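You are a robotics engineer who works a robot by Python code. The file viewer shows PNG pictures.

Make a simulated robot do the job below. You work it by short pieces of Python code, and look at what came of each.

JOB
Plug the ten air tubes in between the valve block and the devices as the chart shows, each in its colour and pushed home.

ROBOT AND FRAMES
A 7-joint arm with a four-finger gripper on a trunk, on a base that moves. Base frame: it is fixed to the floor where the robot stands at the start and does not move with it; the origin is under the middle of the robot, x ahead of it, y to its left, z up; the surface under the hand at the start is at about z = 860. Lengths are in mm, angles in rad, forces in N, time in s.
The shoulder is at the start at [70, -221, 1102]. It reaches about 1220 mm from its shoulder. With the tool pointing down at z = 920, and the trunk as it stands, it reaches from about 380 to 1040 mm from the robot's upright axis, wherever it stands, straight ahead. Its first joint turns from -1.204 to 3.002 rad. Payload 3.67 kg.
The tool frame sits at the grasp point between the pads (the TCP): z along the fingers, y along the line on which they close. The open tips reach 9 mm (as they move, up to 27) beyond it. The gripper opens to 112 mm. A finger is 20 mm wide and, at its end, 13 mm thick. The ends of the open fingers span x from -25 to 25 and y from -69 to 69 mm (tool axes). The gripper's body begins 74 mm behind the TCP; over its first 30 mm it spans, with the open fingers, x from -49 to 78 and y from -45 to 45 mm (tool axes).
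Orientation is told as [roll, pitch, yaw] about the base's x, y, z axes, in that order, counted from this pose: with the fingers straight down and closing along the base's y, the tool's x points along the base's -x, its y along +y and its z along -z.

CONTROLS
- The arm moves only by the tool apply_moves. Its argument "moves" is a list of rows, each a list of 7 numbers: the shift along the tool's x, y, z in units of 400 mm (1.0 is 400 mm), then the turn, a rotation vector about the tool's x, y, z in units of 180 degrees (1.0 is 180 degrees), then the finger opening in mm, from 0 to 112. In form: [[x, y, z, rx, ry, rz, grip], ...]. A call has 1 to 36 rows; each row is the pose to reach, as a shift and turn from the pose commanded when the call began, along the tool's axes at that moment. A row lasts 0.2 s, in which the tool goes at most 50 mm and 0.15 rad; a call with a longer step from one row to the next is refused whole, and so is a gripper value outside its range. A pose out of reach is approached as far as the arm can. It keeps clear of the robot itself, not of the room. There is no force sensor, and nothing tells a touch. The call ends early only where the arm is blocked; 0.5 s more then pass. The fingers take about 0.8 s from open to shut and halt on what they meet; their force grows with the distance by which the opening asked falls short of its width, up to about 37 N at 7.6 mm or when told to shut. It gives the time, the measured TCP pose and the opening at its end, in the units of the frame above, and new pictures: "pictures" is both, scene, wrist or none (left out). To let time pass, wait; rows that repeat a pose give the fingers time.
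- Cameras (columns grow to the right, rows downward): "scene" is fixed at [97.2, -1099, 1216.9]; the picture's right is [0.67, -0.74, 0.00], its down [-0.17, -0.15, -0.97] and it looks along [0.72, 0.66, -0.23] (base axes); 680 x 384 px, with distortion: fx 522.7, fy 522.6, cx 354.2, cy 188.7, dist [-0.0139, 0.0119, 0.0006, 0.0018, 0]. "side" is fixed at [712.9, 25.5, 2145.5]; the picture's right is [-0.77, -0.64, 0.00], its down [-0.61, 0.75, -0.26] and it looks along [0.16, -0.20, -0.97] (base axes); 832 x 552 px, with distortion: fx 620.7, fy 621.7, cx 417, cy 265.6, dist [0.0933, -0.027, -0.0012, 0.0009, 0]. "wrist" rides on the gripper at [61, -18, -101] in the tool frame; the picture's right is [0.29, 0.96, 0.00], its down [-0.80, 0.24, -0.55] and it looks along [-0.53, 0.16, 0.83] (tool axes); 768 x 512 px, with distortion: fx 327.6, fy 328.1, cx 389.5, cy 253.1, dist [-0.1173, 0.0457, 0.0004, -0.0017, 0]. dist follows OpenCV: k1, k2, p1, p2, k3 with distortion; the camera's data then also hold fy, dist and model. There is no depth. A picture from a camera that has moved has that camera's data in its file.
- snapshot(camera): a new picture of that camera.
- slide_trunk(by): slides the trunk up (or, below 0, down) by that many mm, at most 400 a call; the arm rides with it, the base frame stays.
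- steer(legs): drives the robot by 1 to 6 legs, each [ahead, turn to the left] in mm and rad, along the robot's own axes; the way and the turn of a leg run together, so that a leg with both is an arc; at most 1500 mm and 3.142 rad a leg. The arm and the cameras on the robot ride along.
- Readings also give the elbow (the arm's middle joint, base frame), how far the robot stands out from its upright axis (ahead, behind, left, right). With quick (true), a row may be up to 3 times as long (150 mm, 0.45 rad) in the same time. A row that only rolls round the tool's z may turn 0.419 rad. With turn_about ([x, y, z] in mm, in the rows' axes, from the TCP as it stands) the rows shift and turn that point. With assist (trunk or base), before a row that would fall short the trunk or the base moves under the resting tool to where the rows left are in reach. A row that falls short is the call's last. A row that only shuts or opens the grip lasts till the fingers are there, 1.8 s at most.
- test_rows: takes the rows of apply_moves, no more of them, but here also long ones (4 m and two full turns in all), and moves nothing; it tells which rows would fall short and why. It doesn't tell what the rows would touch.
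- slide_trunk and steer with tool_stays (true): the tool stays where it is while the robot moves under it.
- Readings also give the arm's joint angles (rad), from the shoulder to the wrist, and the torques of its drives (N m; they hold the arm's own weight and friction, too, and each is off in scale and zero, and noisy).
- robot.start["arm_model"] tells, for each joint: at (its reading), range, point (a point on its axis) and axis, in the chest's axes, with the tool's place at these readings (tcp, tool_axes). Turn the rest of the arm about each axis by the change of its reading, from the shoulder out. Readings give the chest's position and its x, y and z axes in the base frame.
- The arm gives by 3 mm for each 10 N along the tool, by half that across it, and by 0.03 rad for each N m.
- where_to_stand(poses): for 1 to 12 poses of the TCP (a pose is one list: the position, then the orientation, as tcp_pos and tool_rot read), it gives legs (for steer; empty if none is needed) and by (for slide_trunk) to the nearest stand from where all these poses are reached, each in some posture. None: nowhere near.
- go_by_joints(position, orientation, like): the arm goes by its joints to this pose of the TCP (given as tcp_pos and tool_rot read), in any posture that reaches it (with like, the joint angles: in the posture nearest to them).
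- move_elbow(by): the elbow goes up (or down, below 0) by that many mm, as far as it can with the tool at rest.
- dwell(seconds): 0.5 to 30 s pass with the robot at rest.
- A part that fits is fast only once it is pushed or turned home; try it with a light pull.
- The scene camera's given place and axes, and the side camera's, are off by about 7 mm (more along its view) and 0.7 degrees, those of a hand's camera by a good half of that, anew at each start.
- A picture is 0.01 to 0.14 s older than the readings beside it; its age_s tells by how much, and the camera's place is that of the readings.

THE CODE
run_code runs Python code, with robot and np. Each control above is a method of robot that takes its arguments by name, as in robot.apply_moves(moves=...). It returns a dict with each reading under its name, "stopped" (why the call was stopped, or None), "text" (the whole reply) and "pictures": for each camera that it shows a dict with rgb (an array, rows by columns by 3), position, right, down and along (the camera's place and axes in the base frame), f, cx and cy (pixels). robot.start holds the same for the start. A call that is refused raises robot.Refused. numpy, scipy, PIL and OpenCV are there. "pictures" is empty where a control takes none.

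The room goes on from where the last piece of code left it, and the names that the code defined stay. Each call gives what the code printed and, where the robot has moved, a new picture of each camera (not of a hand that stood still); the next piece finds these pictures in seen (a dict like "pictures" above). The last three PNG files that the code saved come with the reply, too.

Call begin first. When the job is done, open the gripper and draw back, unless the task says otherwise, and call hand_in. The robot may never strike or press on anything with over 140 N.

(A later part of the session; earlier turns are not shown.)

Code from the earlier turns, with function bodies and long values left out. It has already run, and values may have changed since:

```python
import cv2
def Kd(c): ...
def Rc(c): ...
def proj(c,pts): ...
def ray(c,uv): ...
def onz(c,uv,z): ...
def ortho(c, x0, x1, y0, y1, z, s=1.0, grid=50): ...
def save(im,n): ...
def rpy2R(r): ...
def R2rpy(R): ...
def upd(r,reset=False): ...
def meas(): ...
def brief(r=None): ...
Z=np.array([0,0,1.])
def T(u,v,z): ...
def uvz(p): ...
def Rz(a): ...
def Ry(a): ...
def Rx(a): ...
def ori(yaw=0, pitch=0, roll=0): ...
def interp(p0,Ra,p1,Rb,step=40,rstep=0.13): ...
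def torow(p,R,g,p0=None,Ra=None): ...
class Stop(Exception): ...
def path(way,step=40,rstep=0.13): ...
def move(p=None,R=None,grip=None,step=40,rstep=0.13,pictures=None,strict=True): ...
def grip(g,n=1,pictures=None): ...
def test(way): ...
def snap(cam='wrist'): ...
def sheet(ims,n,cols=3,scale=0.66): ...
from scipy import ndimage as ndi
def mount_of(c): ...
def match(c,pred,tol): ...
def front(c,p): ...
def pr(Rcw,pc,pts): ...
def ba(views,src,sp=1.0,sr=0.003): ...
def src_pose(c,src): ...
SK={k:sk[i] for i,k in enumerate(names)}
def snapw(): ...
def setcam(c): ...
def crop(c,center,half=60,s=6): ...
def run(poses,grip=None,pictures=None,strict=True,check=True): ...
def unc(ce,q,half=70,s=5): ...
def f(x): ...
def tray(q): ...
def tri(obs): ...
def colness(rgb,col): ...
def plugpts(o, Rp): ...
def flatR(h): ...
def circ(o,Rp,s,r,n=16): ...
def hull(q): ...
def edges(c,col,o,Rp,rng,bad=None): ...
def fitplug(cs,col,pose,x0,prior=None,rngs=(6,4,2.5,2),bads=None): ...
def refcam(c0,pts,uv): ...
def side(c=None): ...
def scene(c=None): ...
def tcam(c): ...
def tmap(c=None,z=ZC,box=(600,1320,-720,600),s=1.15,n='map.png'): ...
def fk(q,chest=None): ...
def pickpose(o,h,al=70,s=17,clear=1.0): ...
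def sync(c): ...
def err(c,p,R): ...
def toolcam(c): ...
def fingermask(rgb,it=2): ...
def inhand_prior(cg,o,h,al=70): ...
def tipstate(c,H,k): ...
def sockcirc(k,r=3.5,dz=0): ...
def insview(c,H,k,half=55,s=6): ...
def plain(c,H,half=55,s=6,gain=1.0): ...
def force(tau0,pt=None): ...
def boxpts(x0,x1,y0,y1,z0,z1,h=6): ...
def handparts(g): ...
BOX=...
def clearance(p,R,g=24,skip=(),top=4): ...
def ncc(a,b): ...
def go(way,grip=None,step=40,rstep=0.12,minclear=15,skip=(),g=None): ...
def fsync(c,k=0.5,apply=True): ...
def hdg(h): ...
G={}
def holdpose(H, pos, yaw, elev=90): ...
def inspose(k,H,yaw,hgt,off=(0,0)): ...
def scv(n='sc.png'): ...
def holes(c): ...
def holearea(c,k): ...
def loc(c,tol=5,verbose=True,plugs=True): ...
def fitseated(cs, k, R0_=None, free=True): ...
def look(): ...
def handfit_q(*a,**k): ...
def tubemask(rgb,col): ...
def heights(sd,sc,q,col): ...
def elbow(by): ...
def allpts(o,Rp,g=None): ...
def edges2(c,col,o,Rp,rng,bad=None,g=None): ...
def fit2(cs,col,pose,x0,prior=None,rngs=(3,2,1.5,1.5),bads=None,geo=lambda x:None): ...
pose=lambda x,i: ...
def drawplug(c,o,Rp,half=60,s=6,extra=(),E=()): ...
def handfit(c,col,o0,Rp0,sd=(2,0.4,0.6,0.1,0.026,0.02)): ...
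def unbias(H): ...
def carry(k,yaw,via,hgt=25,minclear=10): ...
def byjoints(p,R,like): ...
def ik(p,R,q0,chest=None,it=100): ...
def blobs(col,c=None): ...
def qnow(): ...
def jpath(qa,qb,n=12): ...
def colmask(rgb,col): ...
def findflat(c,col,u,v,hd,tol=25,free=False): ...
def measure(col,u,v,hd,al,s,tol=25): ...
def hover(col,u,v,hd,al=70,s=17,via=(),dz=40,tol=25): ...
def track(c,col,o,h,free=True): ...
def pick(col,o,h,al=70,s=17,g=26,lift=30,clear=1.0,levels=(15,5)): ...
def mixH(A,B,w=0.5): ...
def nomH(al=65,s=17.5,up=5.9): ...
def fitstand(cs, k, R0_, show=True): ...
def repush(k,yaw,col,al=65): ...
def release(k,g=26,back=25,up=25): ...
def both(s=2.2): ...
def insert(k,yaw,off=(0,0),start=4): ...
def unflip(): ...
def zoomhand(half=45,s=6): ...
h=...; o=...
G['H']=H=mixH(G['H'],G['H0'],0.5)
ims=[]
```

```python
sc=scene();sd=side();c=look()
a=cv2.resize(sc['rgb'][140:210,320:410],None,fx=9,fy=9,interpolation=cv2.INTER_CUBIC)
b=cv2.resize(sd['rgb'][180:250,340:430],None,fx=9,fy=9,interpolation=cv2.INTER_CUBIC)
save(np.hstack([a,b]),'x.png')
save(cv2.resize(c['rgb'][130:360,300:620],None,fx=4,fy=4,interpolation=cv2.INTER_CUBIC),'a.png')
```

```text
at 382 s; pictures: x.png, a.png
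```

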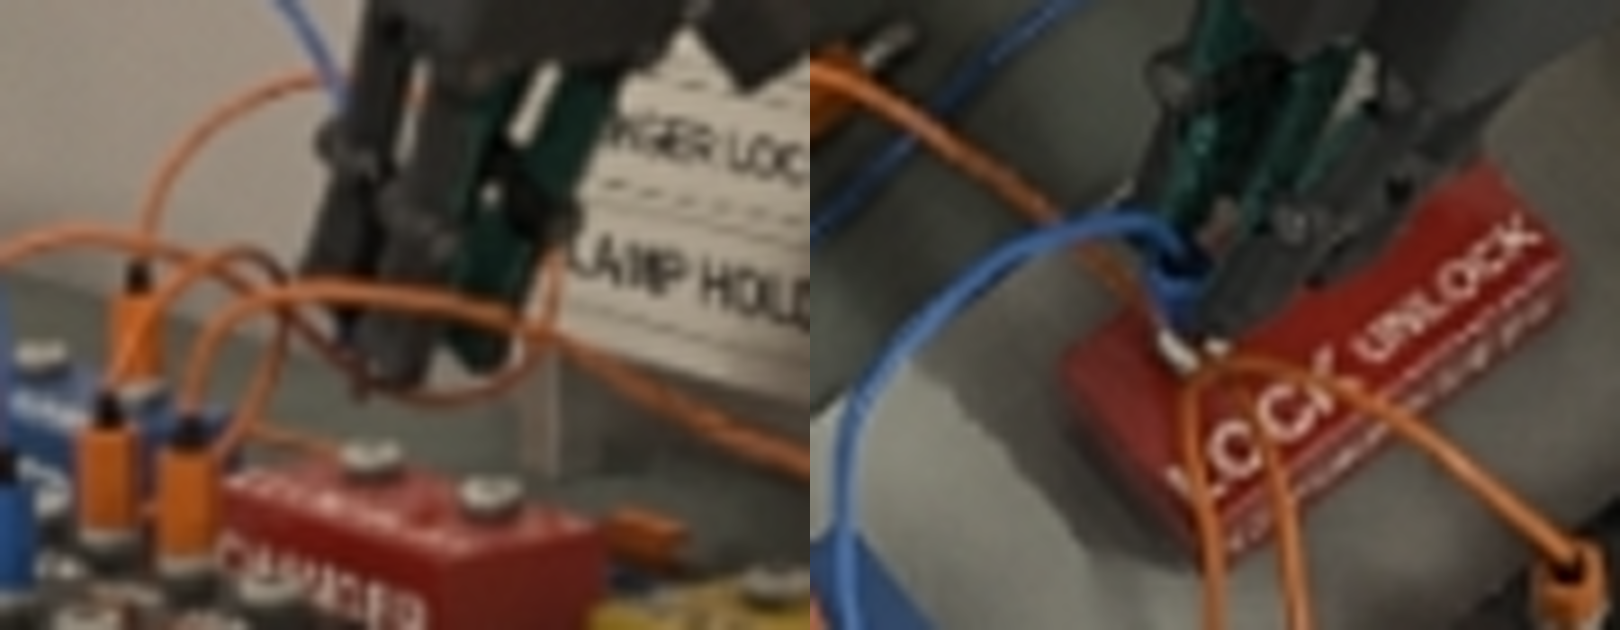

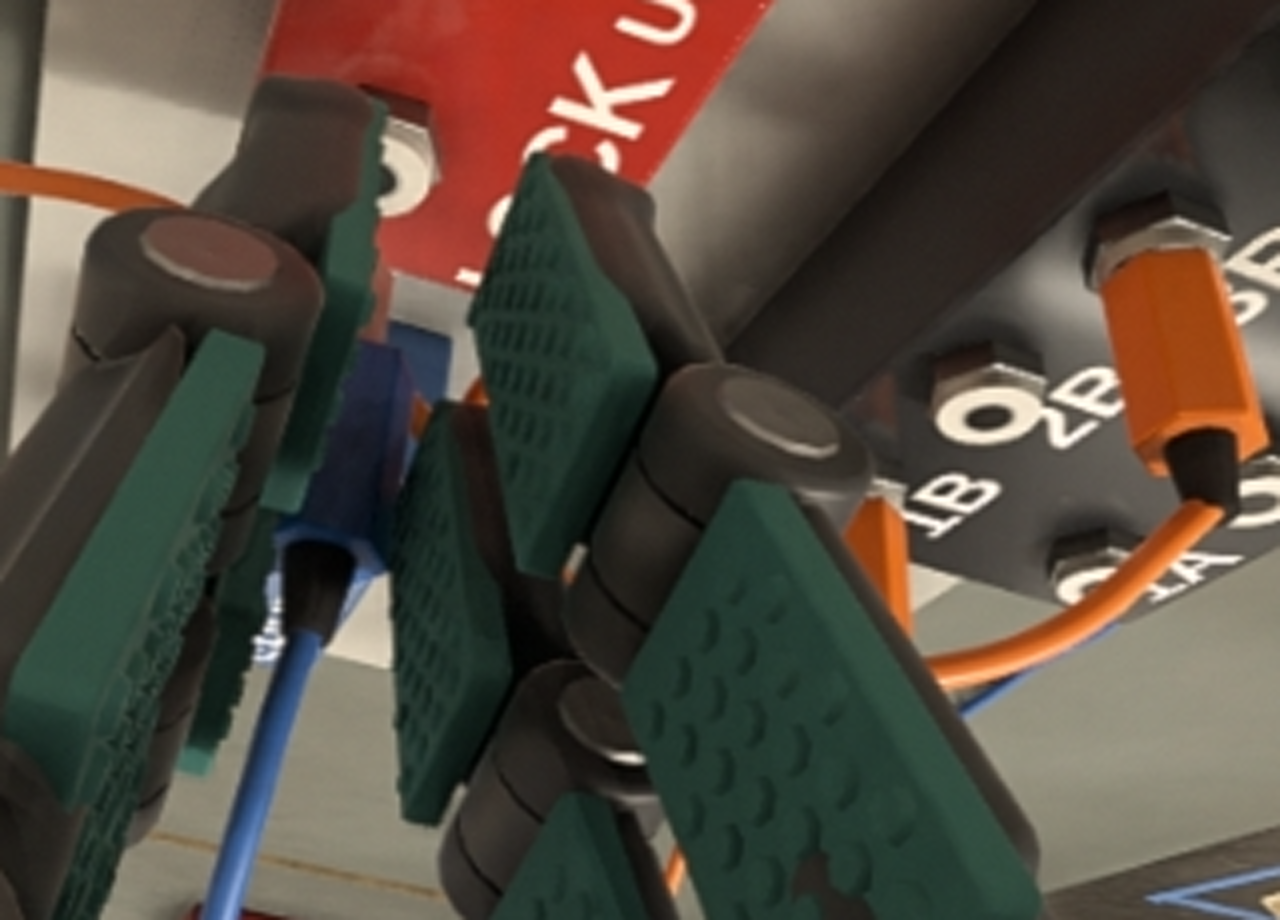

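```python
sdc=tcam(sd);scc=tcam(sc) if False else sc
for q in [(1000,180),(1060,220),(1100,255),(1135,290),(1150,315),(1250,420),(1275,480),(1295,560),(1190,420),(1205,520),(1260,362),(1340,392)]:
    qq=np.array([340+(q[0]-810+0.5)/9-0.5,180+(q[1]+0.5)/9-0.5])
    print(q,heights(sd,sc,qq,'o'))
o=c['p']+c['R']@G['H'][0];print('front face',uvz(o))
for nm,cam,off in (('scene',sc,(320,140)),('side',sd,(340-90,180))):
    for lab,pt in (('face',o),('tip',o-16*Z),('LOCK',SK['LOCK'])):
        print(nm,lab,((proj(cam,pt)[0]-off+0.5)*9-0.5).round())
for z in (935,940,945,950,955,960):
    print(z,uvz(onz(c,(300+420/4,130+412/4),z)[0]).round(1),uvz(onz(c,(300+475/4,130+395/4),z)[0]).round(1),uvz(onz(c,(300+170/4,130+205/4),z)[0]).round(1))
```

```text
(1000, 180) [[1145.0, -43.0, 877.0], [1119.0, -31.0, 950.0]]
(1060, 220) [[1128.0, -47.0, 878.0], [1101.0, -34.0, 956.0]]
(1100, 255) [[1116.0, -50.0, 876.0], [1110.0, -47.0, 893.0], [1088.0, -35.0, 960.0]]
(1135, 290) [[1104.0, -51.0, 876.0], [1095.0, -46.0, 902.0], [1076.0, -36.0, 962.0], [1057.0, -26.0, 1020.0]]
(1150, 315) [[1096.0, -49.0, 878.0], [1089.0, -46.0, 898.0], [1086.0, -44.0, 908.0], [1069.0, -35.0, 963.0], [1051.0, -25.0, 1019.0]]
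(1250, 420) [[1054.0, -48.0, 898.0], [1049.0, -45.0, 915.0], [1042.0, -40.0, 941.0], [1036.0, -37.0, 962.0], [1032.0, -34.0, 975.0], [1023.0, -29.0, 1005.0]]
(1275, 480) [[1037.0, -42.0, 905.0], [1025.0, -35.0, 948.0], [1019.0, -31.0, 970.0], [1016.0, -29.0, 981.0], [1014.0, -28.0, 990.0]]
(1295, 560) [[1018.0, -33.0, 910.0], [1006.0, -25.0, 956.0], [998.0, -20.0, 986.0]]
(1190, 420) [[1065.0, -38.0, 893.0], [1060.0, -35.0, 908.0], [1059.0, -34.0, 913.0], [1050.0, -30.0, 942.0], [1043.0, -26.0, 966.0], [1032.0, -20.0, 1004.0]]
(1205, 520) [[1040.0, -23.0, 905.0], [1032.0, -19.0, 935.0], [1025.0, -15.0, 958.0], [1020.0, -12.0, 978.0]]
(1260, 362) [[1074.0, -64.0, 866.0], [1065.0, -59.0, 893.0], [1060.0, -56.0, 912.0], [1057.0, -54.0, 922.0], [1043.0, -46.0, 967.0]]
(1340, 392) [[1046.0, -68.0, 901.0], [1039.0, -63.0, 925.0], [1031.0, -58.0, 951.0], [1025.0, -54.0, 974.0], [1014.0, -47.0, 1011.0]]
front face [1070.28981168  -44.98634402  949.37815565]
scene face [358. 346.]
scene tip [359. 403.]
scene LOCK [371. 453.]
side face [1186.  302.]
side tip [1190.  325.]
side LOCK [1193.  333.]
935 [1055.2  -19.6  935. ] [1049.4  -27.3  935. ] [1096.8  -49.   935. ]
940 [1056.9  -26.9  940. ] [1051.3  -34.3  940. ] [1096.5  -54.9  940. ]
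945 [1058.5  -34.2  945. ] [1053.3  -41.2  945. ] [1096.2  -60.8  945. ]
950 [1060.2  -41.5  950. ] [1055.2  -48.1  950. ] [1095.9  -66.8  950. ]
955 [1061.9  -48.8  955. ] [1057.1  -55.1  955. ] [1095.7  -72.7  955. ]
960 [1063.6  -56.1  960. ] [1059.1  -62.   960. ] [1095.4  -78.6  960. ]
at 382 s; pictures: none, as the robot has not moved
```

```python
def centerline(rgb,col,box,s=6):
    x0,y0,x1,y1=box
    im=cv2.resize(rgb[y0:y1,x0:x1],None,fx=s,fy=s,interpolation=cv2.INTER_CUBIC);return im
# overlay: wrist rays of tube points projected to the scene / side pictures
m=tubemask(c['rgb'],'o')
pts=[]
for x in (215,240,260,280,300,320,335):
    ys=np.nonzero(m[160:215,x])[0]+160
    ys=ys[ys<ys.min()+14]
    pts.append((x,ys.mean()))
pts+=[(300+420/4,130+412/4),(300+475/4,130+395/4)]
print(pts)
S9=12
a=cv2.resize(sc['rgb'][150:205,335:400],None,fx=S9,fy=S9,interpolation=cv2.INTER_CUBIC)
b=cv2.resize(sd['rgb'][180:235,345:410],None,fx=S9,fy=S9,interpolation=cv2.INTER_CUBIC)
for im,cam,off in((a,sc,(335,150)),(b,sd,(345,180))):
    for k in('LOCK','UNLOCK'):
        q=((proj(cam,SK[k])[0]-off+0.5)*S9-0.5);cv2.drawMarker(im,tuple(q.round().astype(int)),(0,255,0),cv2.MARKER_CROSS,12,1)
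    for q0 in pts[2:]:
        for z in range(925,965,5):
            q=((proj(cam,onz(c,q0,z)[0])[0]-off+0.5)*S9-0.5)
            cv2.circle(im,tuple(q.round().astype(int)),2,(0,255,255) if z%10==0 and z!=940 else ((255,255,255) if z==940 else (0,0,255)),-1)
save(np.hstack([a,b]),'x.png')
```

```text
[(215, np.float64(203.0)), (240, np.float64(184.5)), (260, np.float64(176.5)), (280, np.float64(173.5)), (300, np.float64(173.5)), (320, np.float64(176.5)), (335, np.float64(179.0)), (405.0, 233.0), (418.75, 228.75)]
at 382 s; pictures: x.png
```

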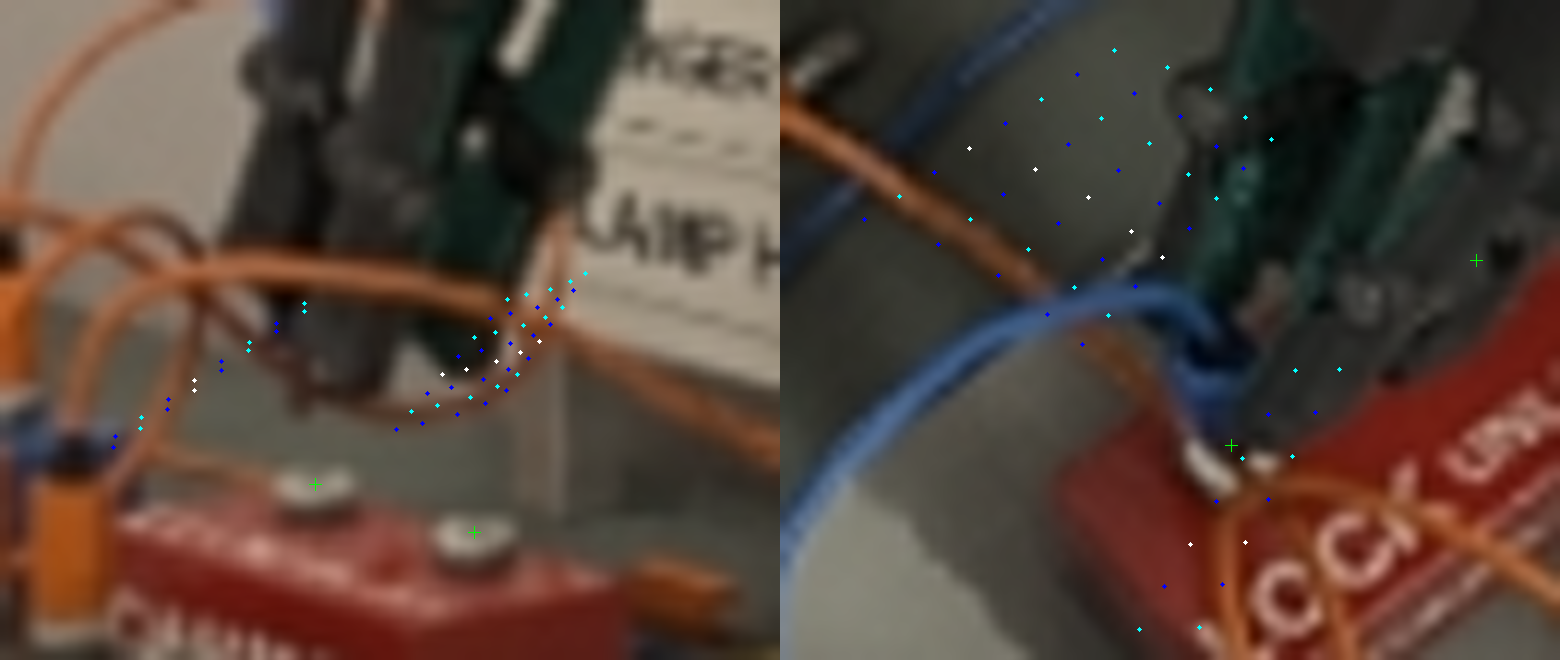

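```python
def zs(x0=300,y0=120,x1=430,y1=220,s=5):
    return cv2.resize(scene()['rgb'][y0:y1,x0:x1],None,fx=s,fy=s,interpolation=cv2.INTER_CUBIC)
H=G['H'];ims=[]
for v in (-65,-85,-105,-135):
    go([holdpose(H,T(1075,v,949),90,90)],step=15,minclear=3);ims.append(zs())
sheet(ims,'a.png',2,1);save(both(),'x.png')
```

```text
at 385 s; pictures: scene, wrist, side, a.png, x.png
```

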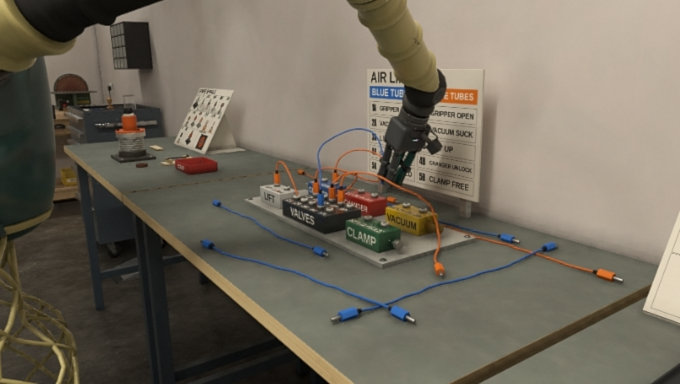

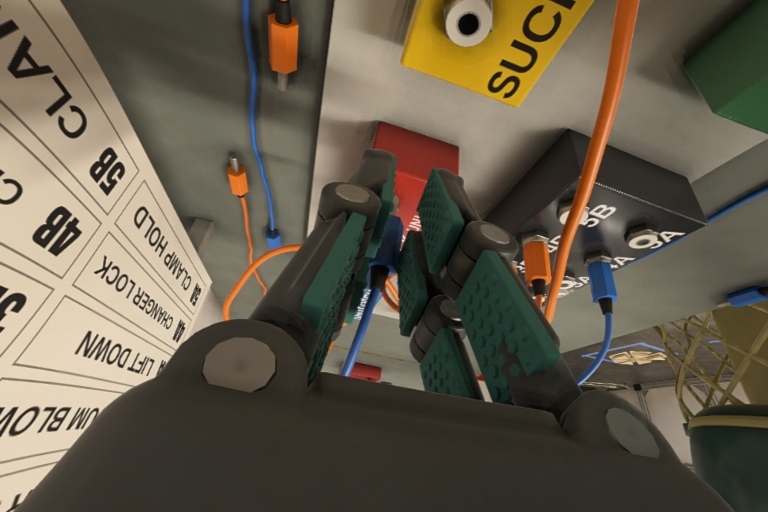

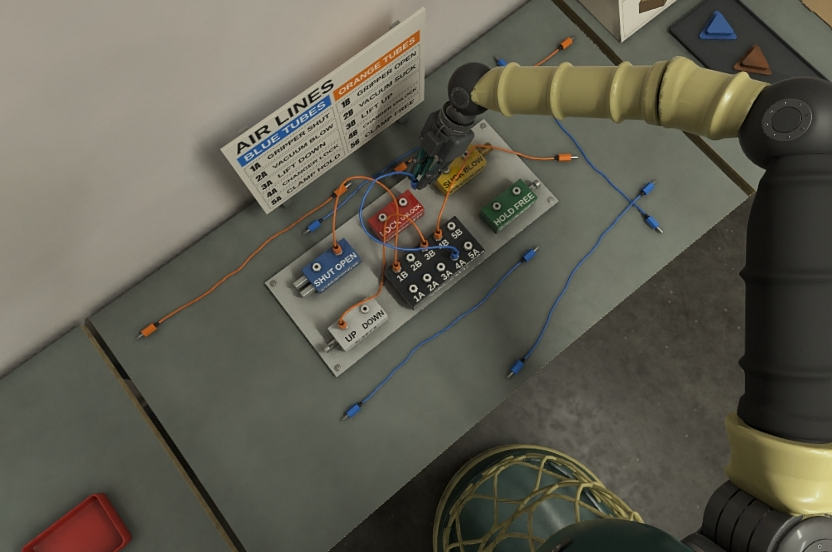

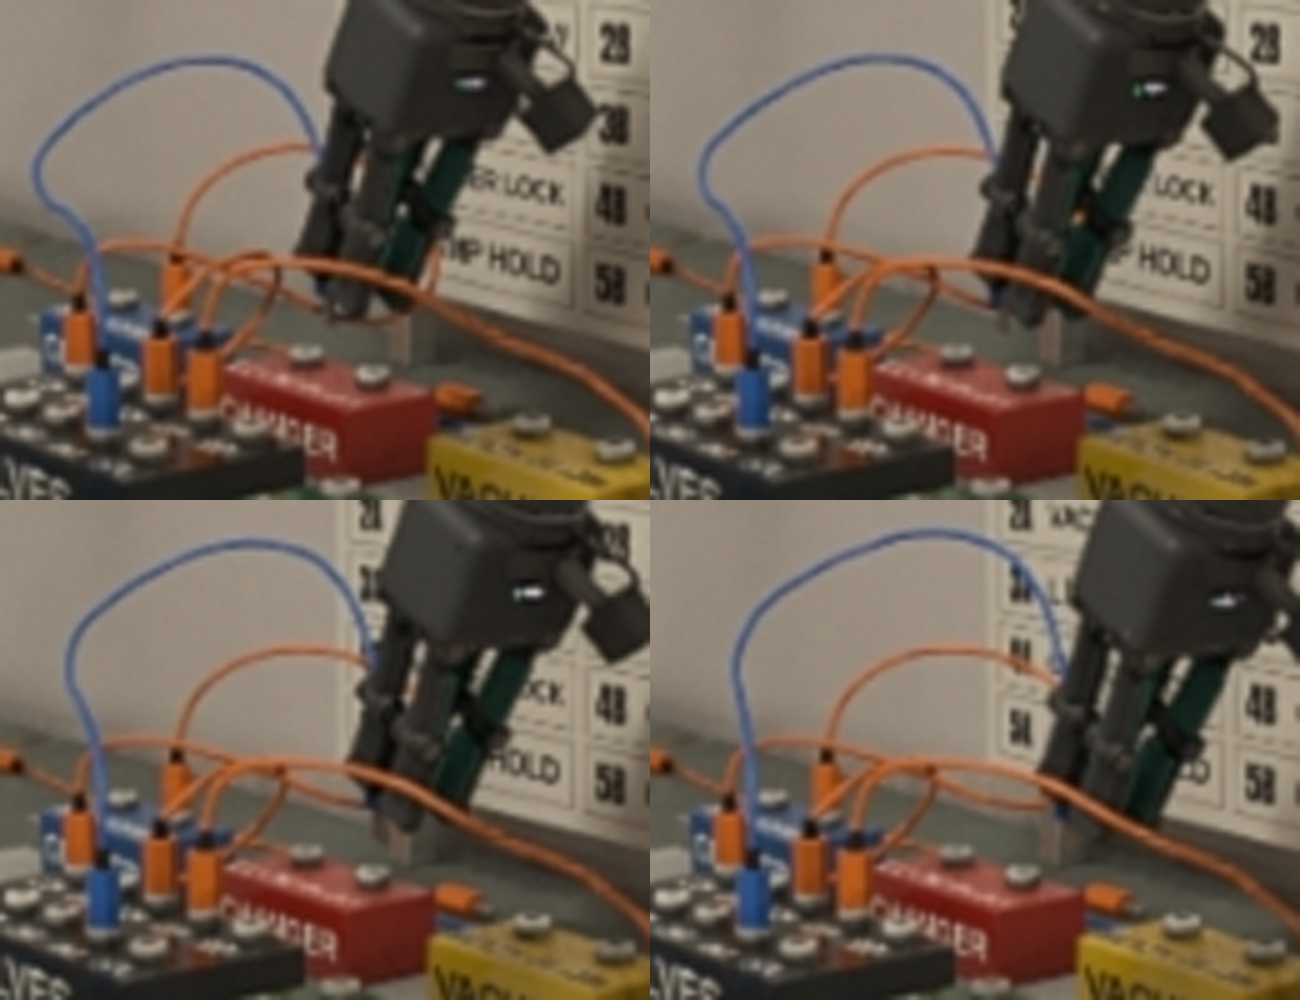

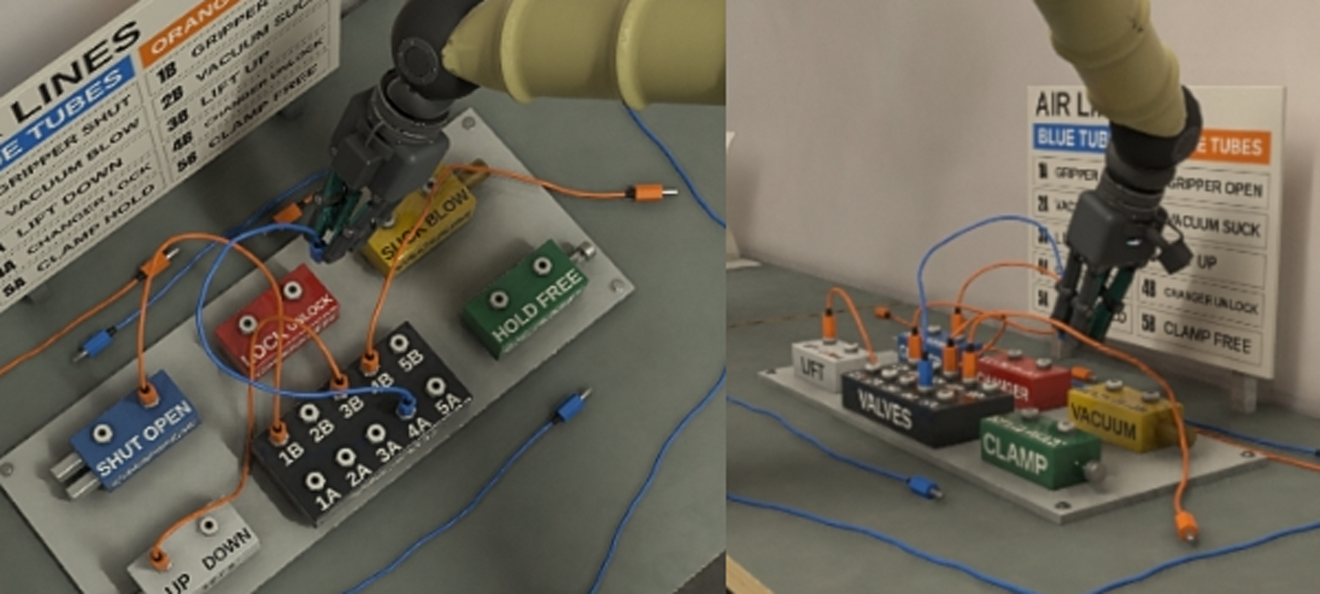

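```python
print({k:v for k,v in BOX.items()})
sc=scene();sd=side();c=look()
m=tubemask(c['rgb'],'o');pts=[]
for x in (228,240,255,270,285,298):
    ys=np.nonzero(m[240:315,x])[0]+240
    if len(ys): 
        lab,n=ndi.label(m[240:315,x]);pts.append((x,240+np.nonzero(lab==n)[0].mean()))
print(pts)
S9=9
a=cv2.resize(sc['rgb'][140:210,320:410],None,fx=S9,fy=S9,interpolation=cv2.INTER_CUBIC)
b=cv2.resize(sd['rgb'][165:235,330:420],None,fx=S9,fy=S9,interpolation=cv2.INTER_CUBIC)
for im,cam,off in((a,sc,(320,140)),(b,sd,(330+0.3,165-1.9))):
    for k in('LOCK','UNLOCK'):
        q=((proj(cam,SK[k])[0]-off+0.5)*S9-0.5);cv2.drawMarker(im,tuple(q.round().astype(int)),(0,255,0),cv2.MARKER_CROSS,12,1)
ms=tubemask(sd['rgb'],'o')
for q0 in pts:
    zz=np.arange(930,1040,1.);P=np.array([onz(c,q0,z)[0] for z in zz]);uv=proj(sd,P)+[-0.3,1.9]
    hit=ms[uv[:,1].round().astype(int).clip(0,551),uv[:,0].round().astype(int).clip(0,831)];lab,n=ndi.label(hit)
    print(q0,[uvz(P[lab==i+1].mean(0)).round().tolist() for i in range(n)])
save(np.hstack([a,b]),'x.png')
print(G['H'][0],G['H'][1][:,0])
```

```text
{'table': (630, 1295, -1500, 1500, 800, 860.3), 'plate': (878, 1132, -375, 228, 800, 869), 'valve': (889, 986, -164, 20, 800, 911.0), 'wall': (1288, 1400, -1500, 1500, 800, 2500), 'sign': (1225, 1300, -300, 135, 860, 1250), 'grip': (np.float64(1036.187506711408), np.float64(1092.187506711408), np.float64(41.84884428036929), np.float64(149.8488442803693), 800, 911.0), 'griprod': (np.float64(1044.187506711408), np.float64(1084.187506711408), np.float64(95.84884428036929), np.float64(183.8488442803693), 800, 903), 'chg': (np.float64(1034.5064669954265), np.float64(1090.5064669954265), np.float64(-127.81043737626037), np.float64(-19.810437376260367), 800, 911.0), 'vac': (np.float64(1032.8516270642647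), np.float64(1088.8516270642647), np.float64(-297.51930983732257), np.float64(-189.5193098373226), 800, 911.0), 'vacrod': (np.float64(1040.8516270642647), np.float64(1080.8516270642647), np.float64(-331.51930983732257), np.float64(-243.5193098373226), 800, 903), 'lift': (np.float64(906.7515251115847), np.float64(962.7515251115847), np.float64(73.19306170863584), np.float64(181.19306170863584), 800, 911.0), 'liftrod': (np.float64(914.7515251115847), np.float64(954.7515251115847), np.float64(127.19306170863584), np.float64(215.19306170863584), 800, 903), 'clamp': (np.float64(902.7832589318691), np.float64(958.7832589318691), np.float64(-326.09127436766727), np.float64(-218.09127436766727), 800, 911.0), 'clamprod': (np.float64(910.7832589318691), np.float64(950.7832589318691), np.float64(-360.09127436766727), np.float64(-272.09127436766727), 800, 903)}
[(228, np.float64(304.0)), (240, np.float64(283.0)), (255, np.float64(268.0)), (270, np.float64(254.0)), (285, np.float64(248.5)), (298, np.float64(247.0))]
(228, np.float64(304.0)) [[1161.0, -19.0, 976.0], [1153.0, -50.0, 984.0]]
(240, np.float64(283.0)) [[1167.0, 10.0, 948.0], [1160.0, -14.0, 956.0], [1147.0, -63.0, 974.0]]
(255, np.float64(268.0)) [[1158.0, 3.0, 934.0], [1140.0, -73.0, 966.0]]
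(270, np.float64(254.0)) []
(285, np.float64(248.5)) [[1124.0, -85.0, 954.0], [1116.0, -134.0, 978.0]]
(298, np.float64(247.0)) [[1117.0, -87.0, 952.0], [1111.0, -137.0, 978.0]]
[-1.24572975e+01  2.45799155e-02  3.95591601e+01] [4.54953801e-01 8.27987138e-04 8.90514656e-01]
at 385 s; pictures: x.png
```

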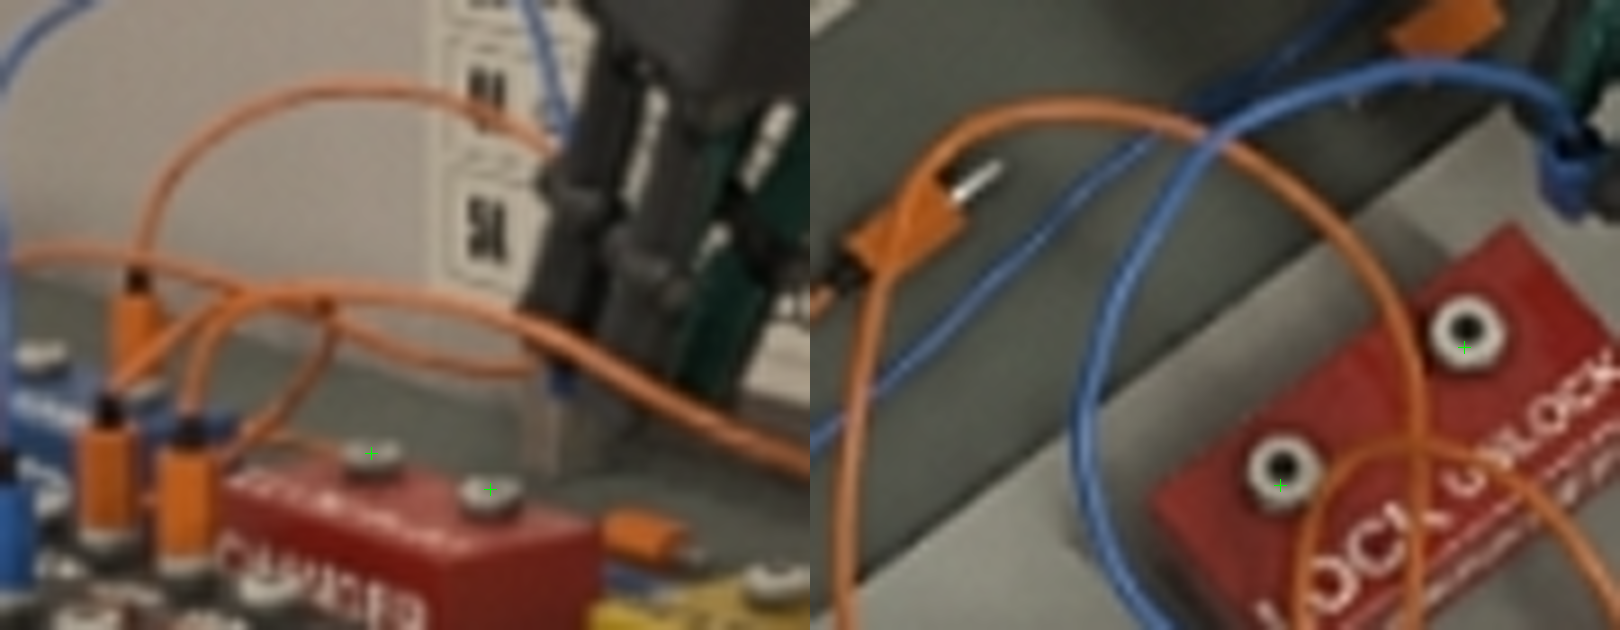

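```python
H=G['H'];ims=[]
go([holdpose(H,T(1122,-135,942),90,90),holdpose(H,T(1122,-115,923),90,90)],step=15,minclear=3);ims.append(zs(310,120,440,220))
for w in ((1122,-78,923),(1120,-62,938),(1112,-45,950)):
    go([holdpose(H,T(*w),90,90)],step=8,minclear=3);ims.append(zs(310,120,440,220))
sheet(ims,'a.png',2,1);save(both(),'x.png')
```

```text
at 391 s; pictures: scene, wrist, side, a.png, x.png
```

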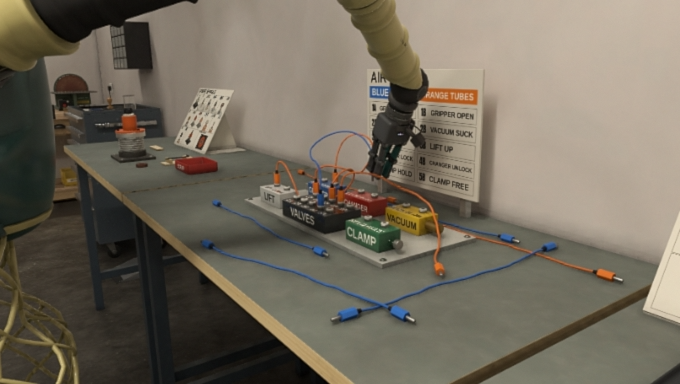

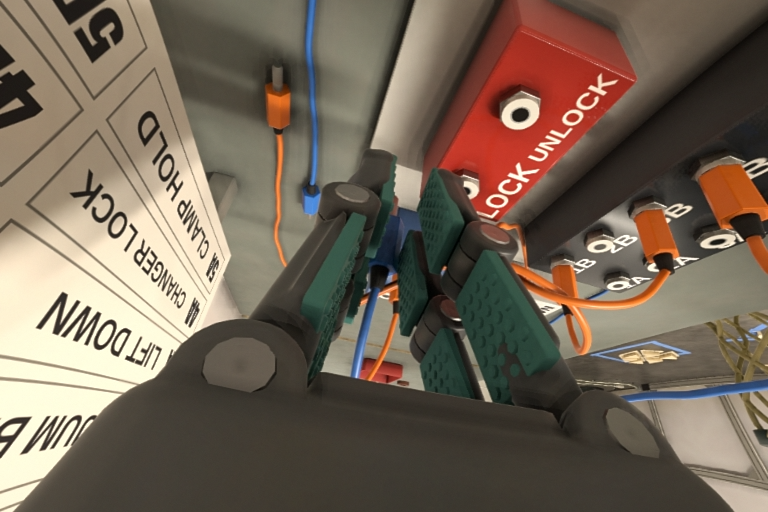

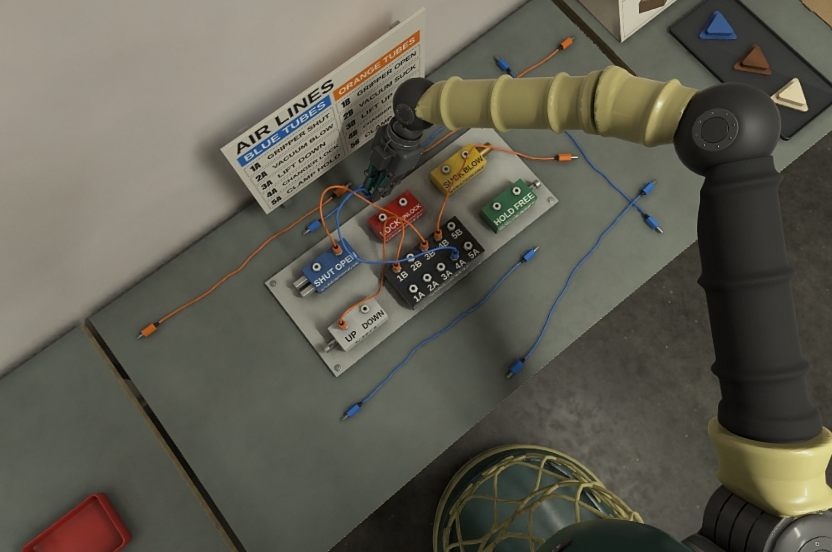

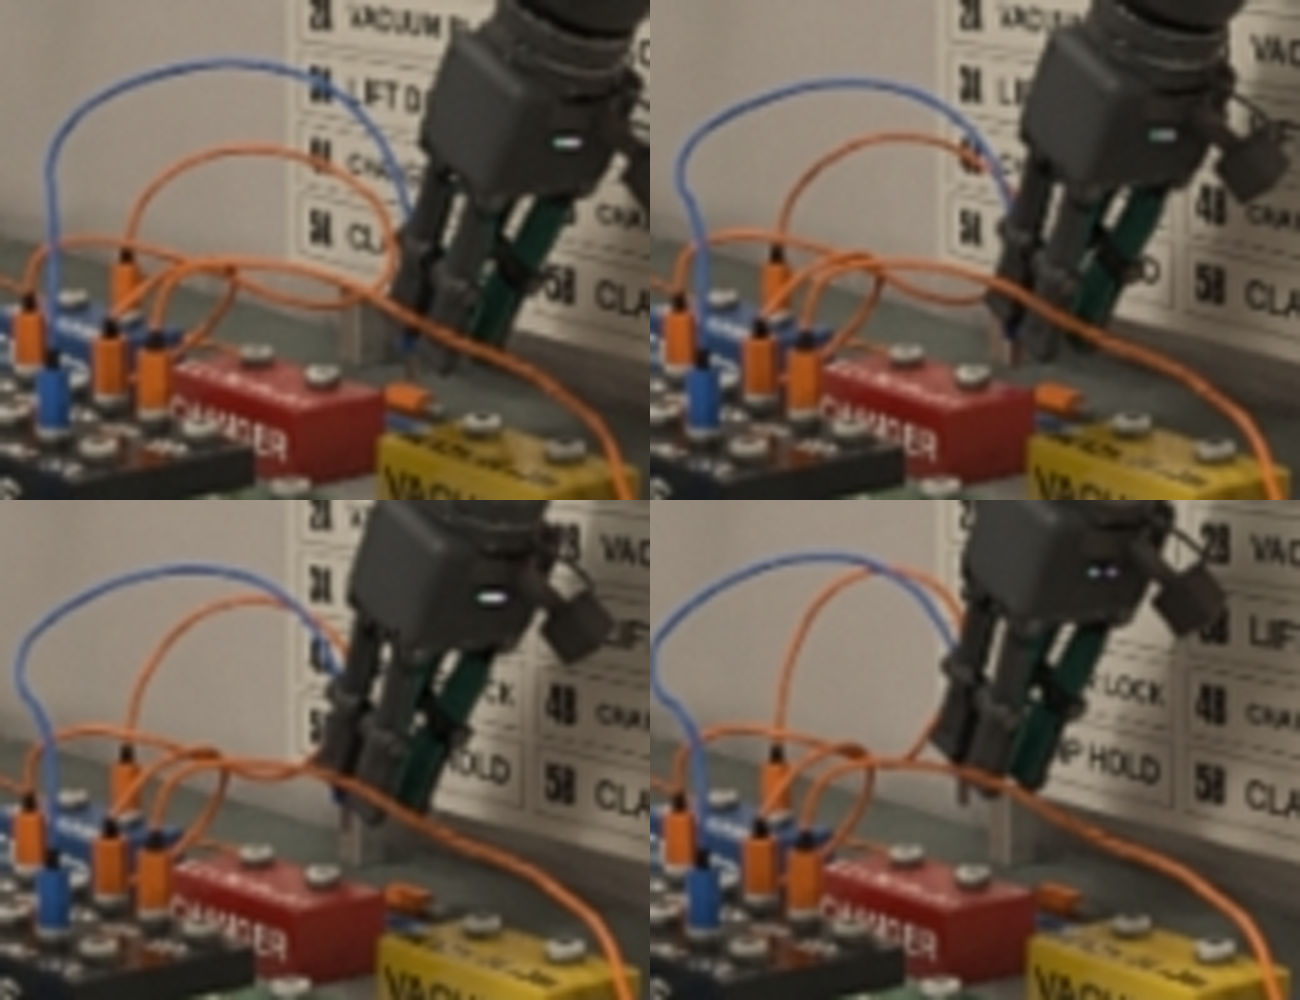

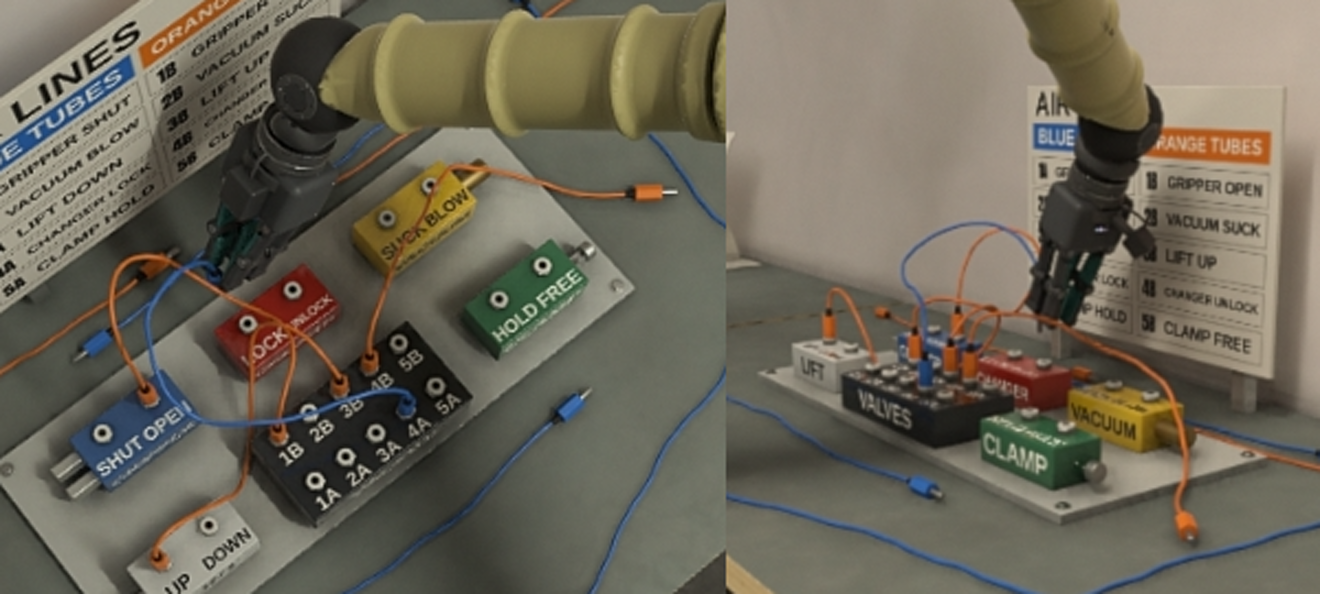

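```python
H=G['H'];ims=[]
for w in ((1100,-44,942),(1086,-46,942)):
    go([holdpose(H,T(*w),90,90)],step=8,minclear=3);ims.append(zs(310,120,440,220))
go([inspose('LOCK',H,90,7)],step=8,minclear=3);ims.append(zs(310,120,440,220))
c=look();print(tipstate(c,H,'LOCK'),c['n']);H3=handfit(c,G['col'],*G['H0']);G['H3']=unbias(H3)
ims.append(cv2.resize(c['rgb'][130:380,260:585],(650,500),interpolation=cv2.INTER_CUBIC))
sheet(ims,'a.png',2,1)
```

```text
(array([-0.76971716,  0.70892088,  9.45320624]), array([-0.19,  0.16])) 6
hand: shift [ 0.95  0.02 -0.05] turn deg [ 4.1 -0.  -0.1] res 0.17 71 tip [-5.080e+00  2.000e-02  5.424e+01]
at 393 s; pictures: scene, wrist, side, a.png
```

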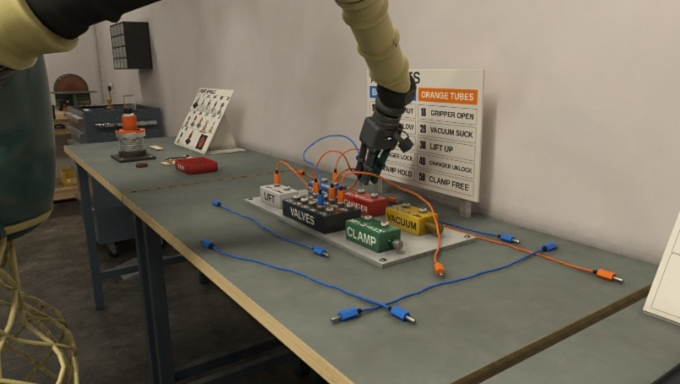

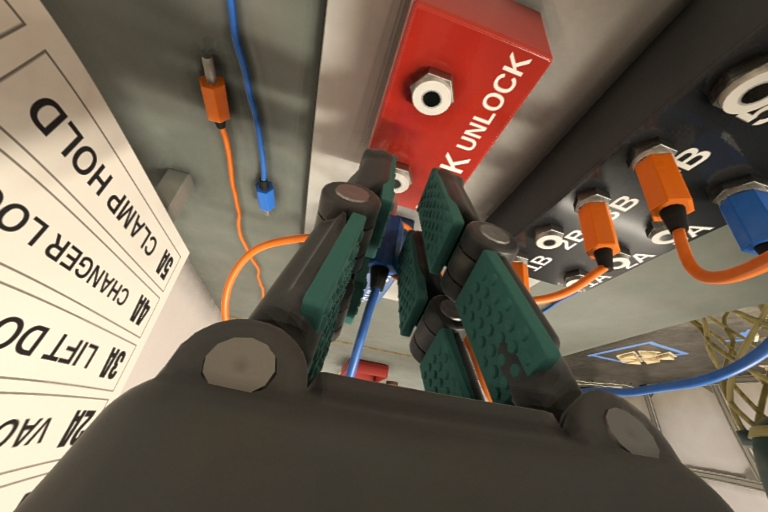

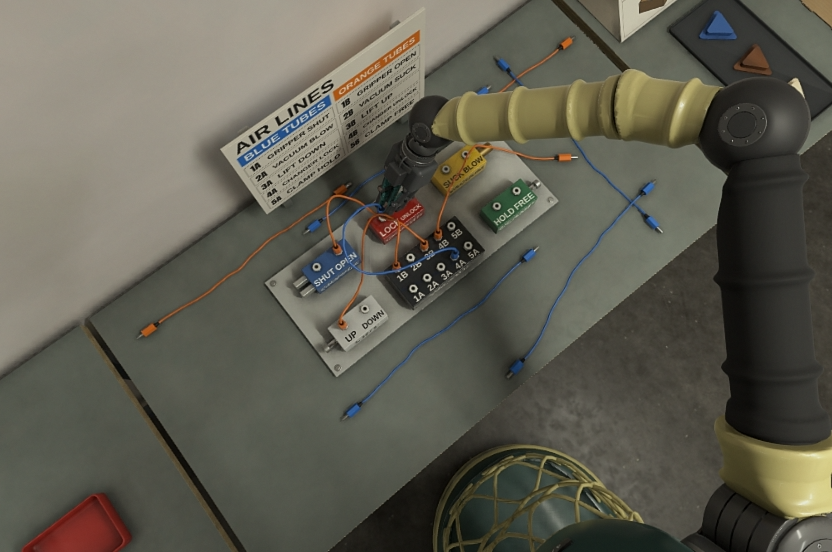

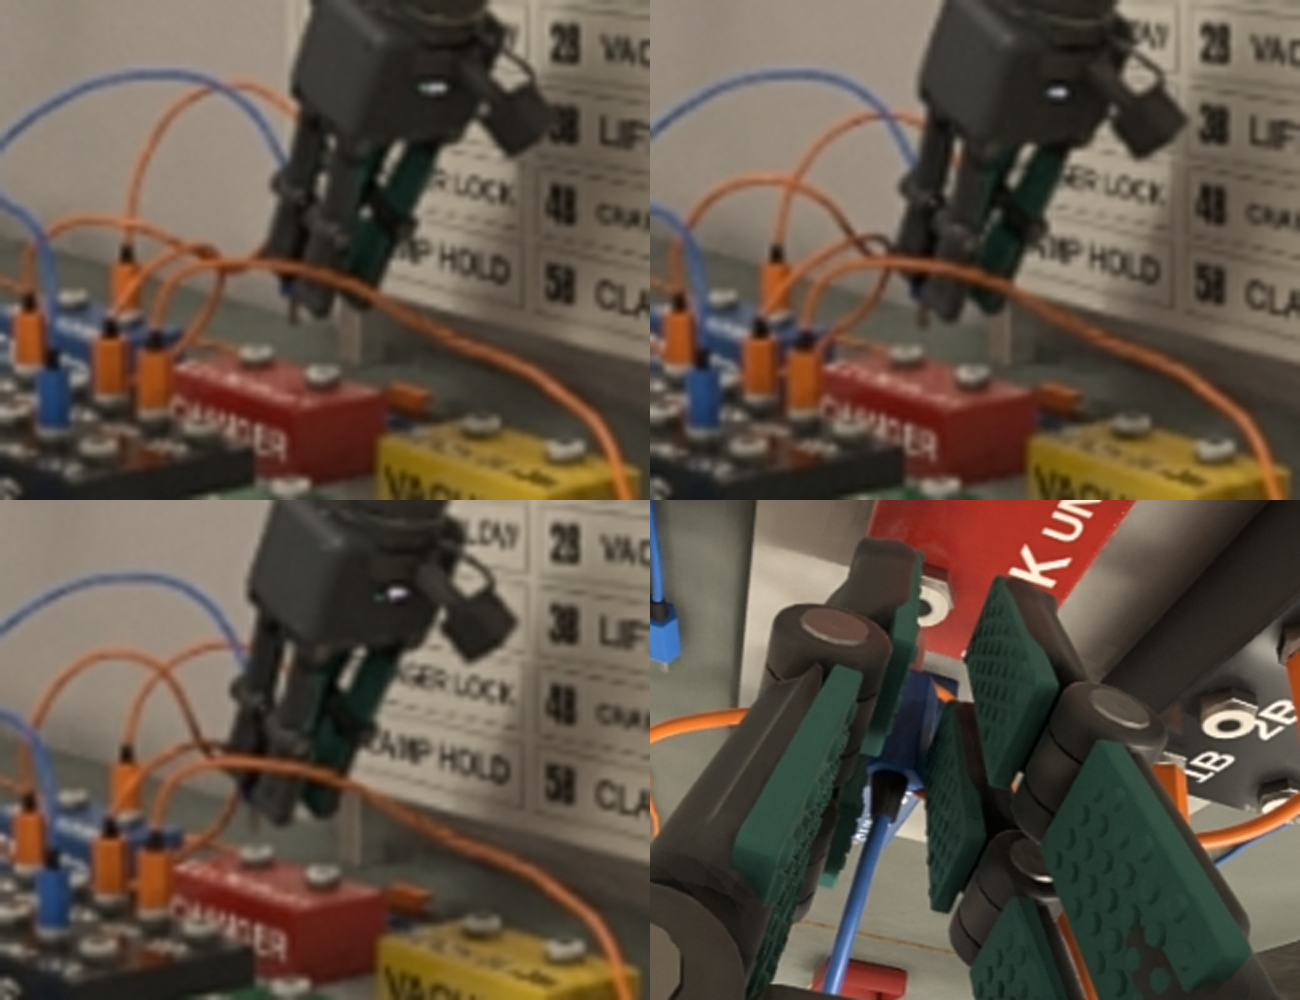

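```python
G['H']=mixH(G['H'],G['H3'],0.5);ok=insert('LOCK',90)
a=cv2.resize(scene()['rgb'][140:210,320:410],None,fx=9,fy=9,interpolation=cv2.INTER_CUBIC)
b=cv2.resize(side()['rgb'][180:250,340:430],None,fx=9,fy=9,interpolation=cv2.INTER_CUBIC)
save(np.hstack([a,b]),'x.png')
```

```text
above [-0.95  0.72  4.93] [0.05 0.08] 6
above [-0.96  0.37  3.44] [0.02 0.08] 5
above [0.16 0.62 4.43] [0.1  0.05] 6
-4 tip [ 0.07  0.15 -3.37] refit [-0.14  0.87 -3.89] F [0.8 2.5 0.6] w 15.8 n 5
-9 tip [ 0.13  0.08 -7.46] refit [ 0.04  0.61 -7.94] F [-0.1  2.   2.6] w 15.8 n 6
-24 tip [  0.08   0.19 -15.8 ] refit [  0.18   0.19 -16.33] F [-0.3  3.2 15.2] w 15.8 n 6
-13.5 tip [  0.05  -0.07 -15.84] refit [  0.27   0.03 -16.35] F [ 2.8  1.4 -3.7] w 15.8 n 6
-23 tip [  0.14  -0.09 -15.74] refit [  0.25  -0.1  -16.25] F [-0.8 -1.8 11.4] w 15.8 n 6
LOCK HOME
at 403 s; pictures: scene, wrist, side, a.png, x.png
```

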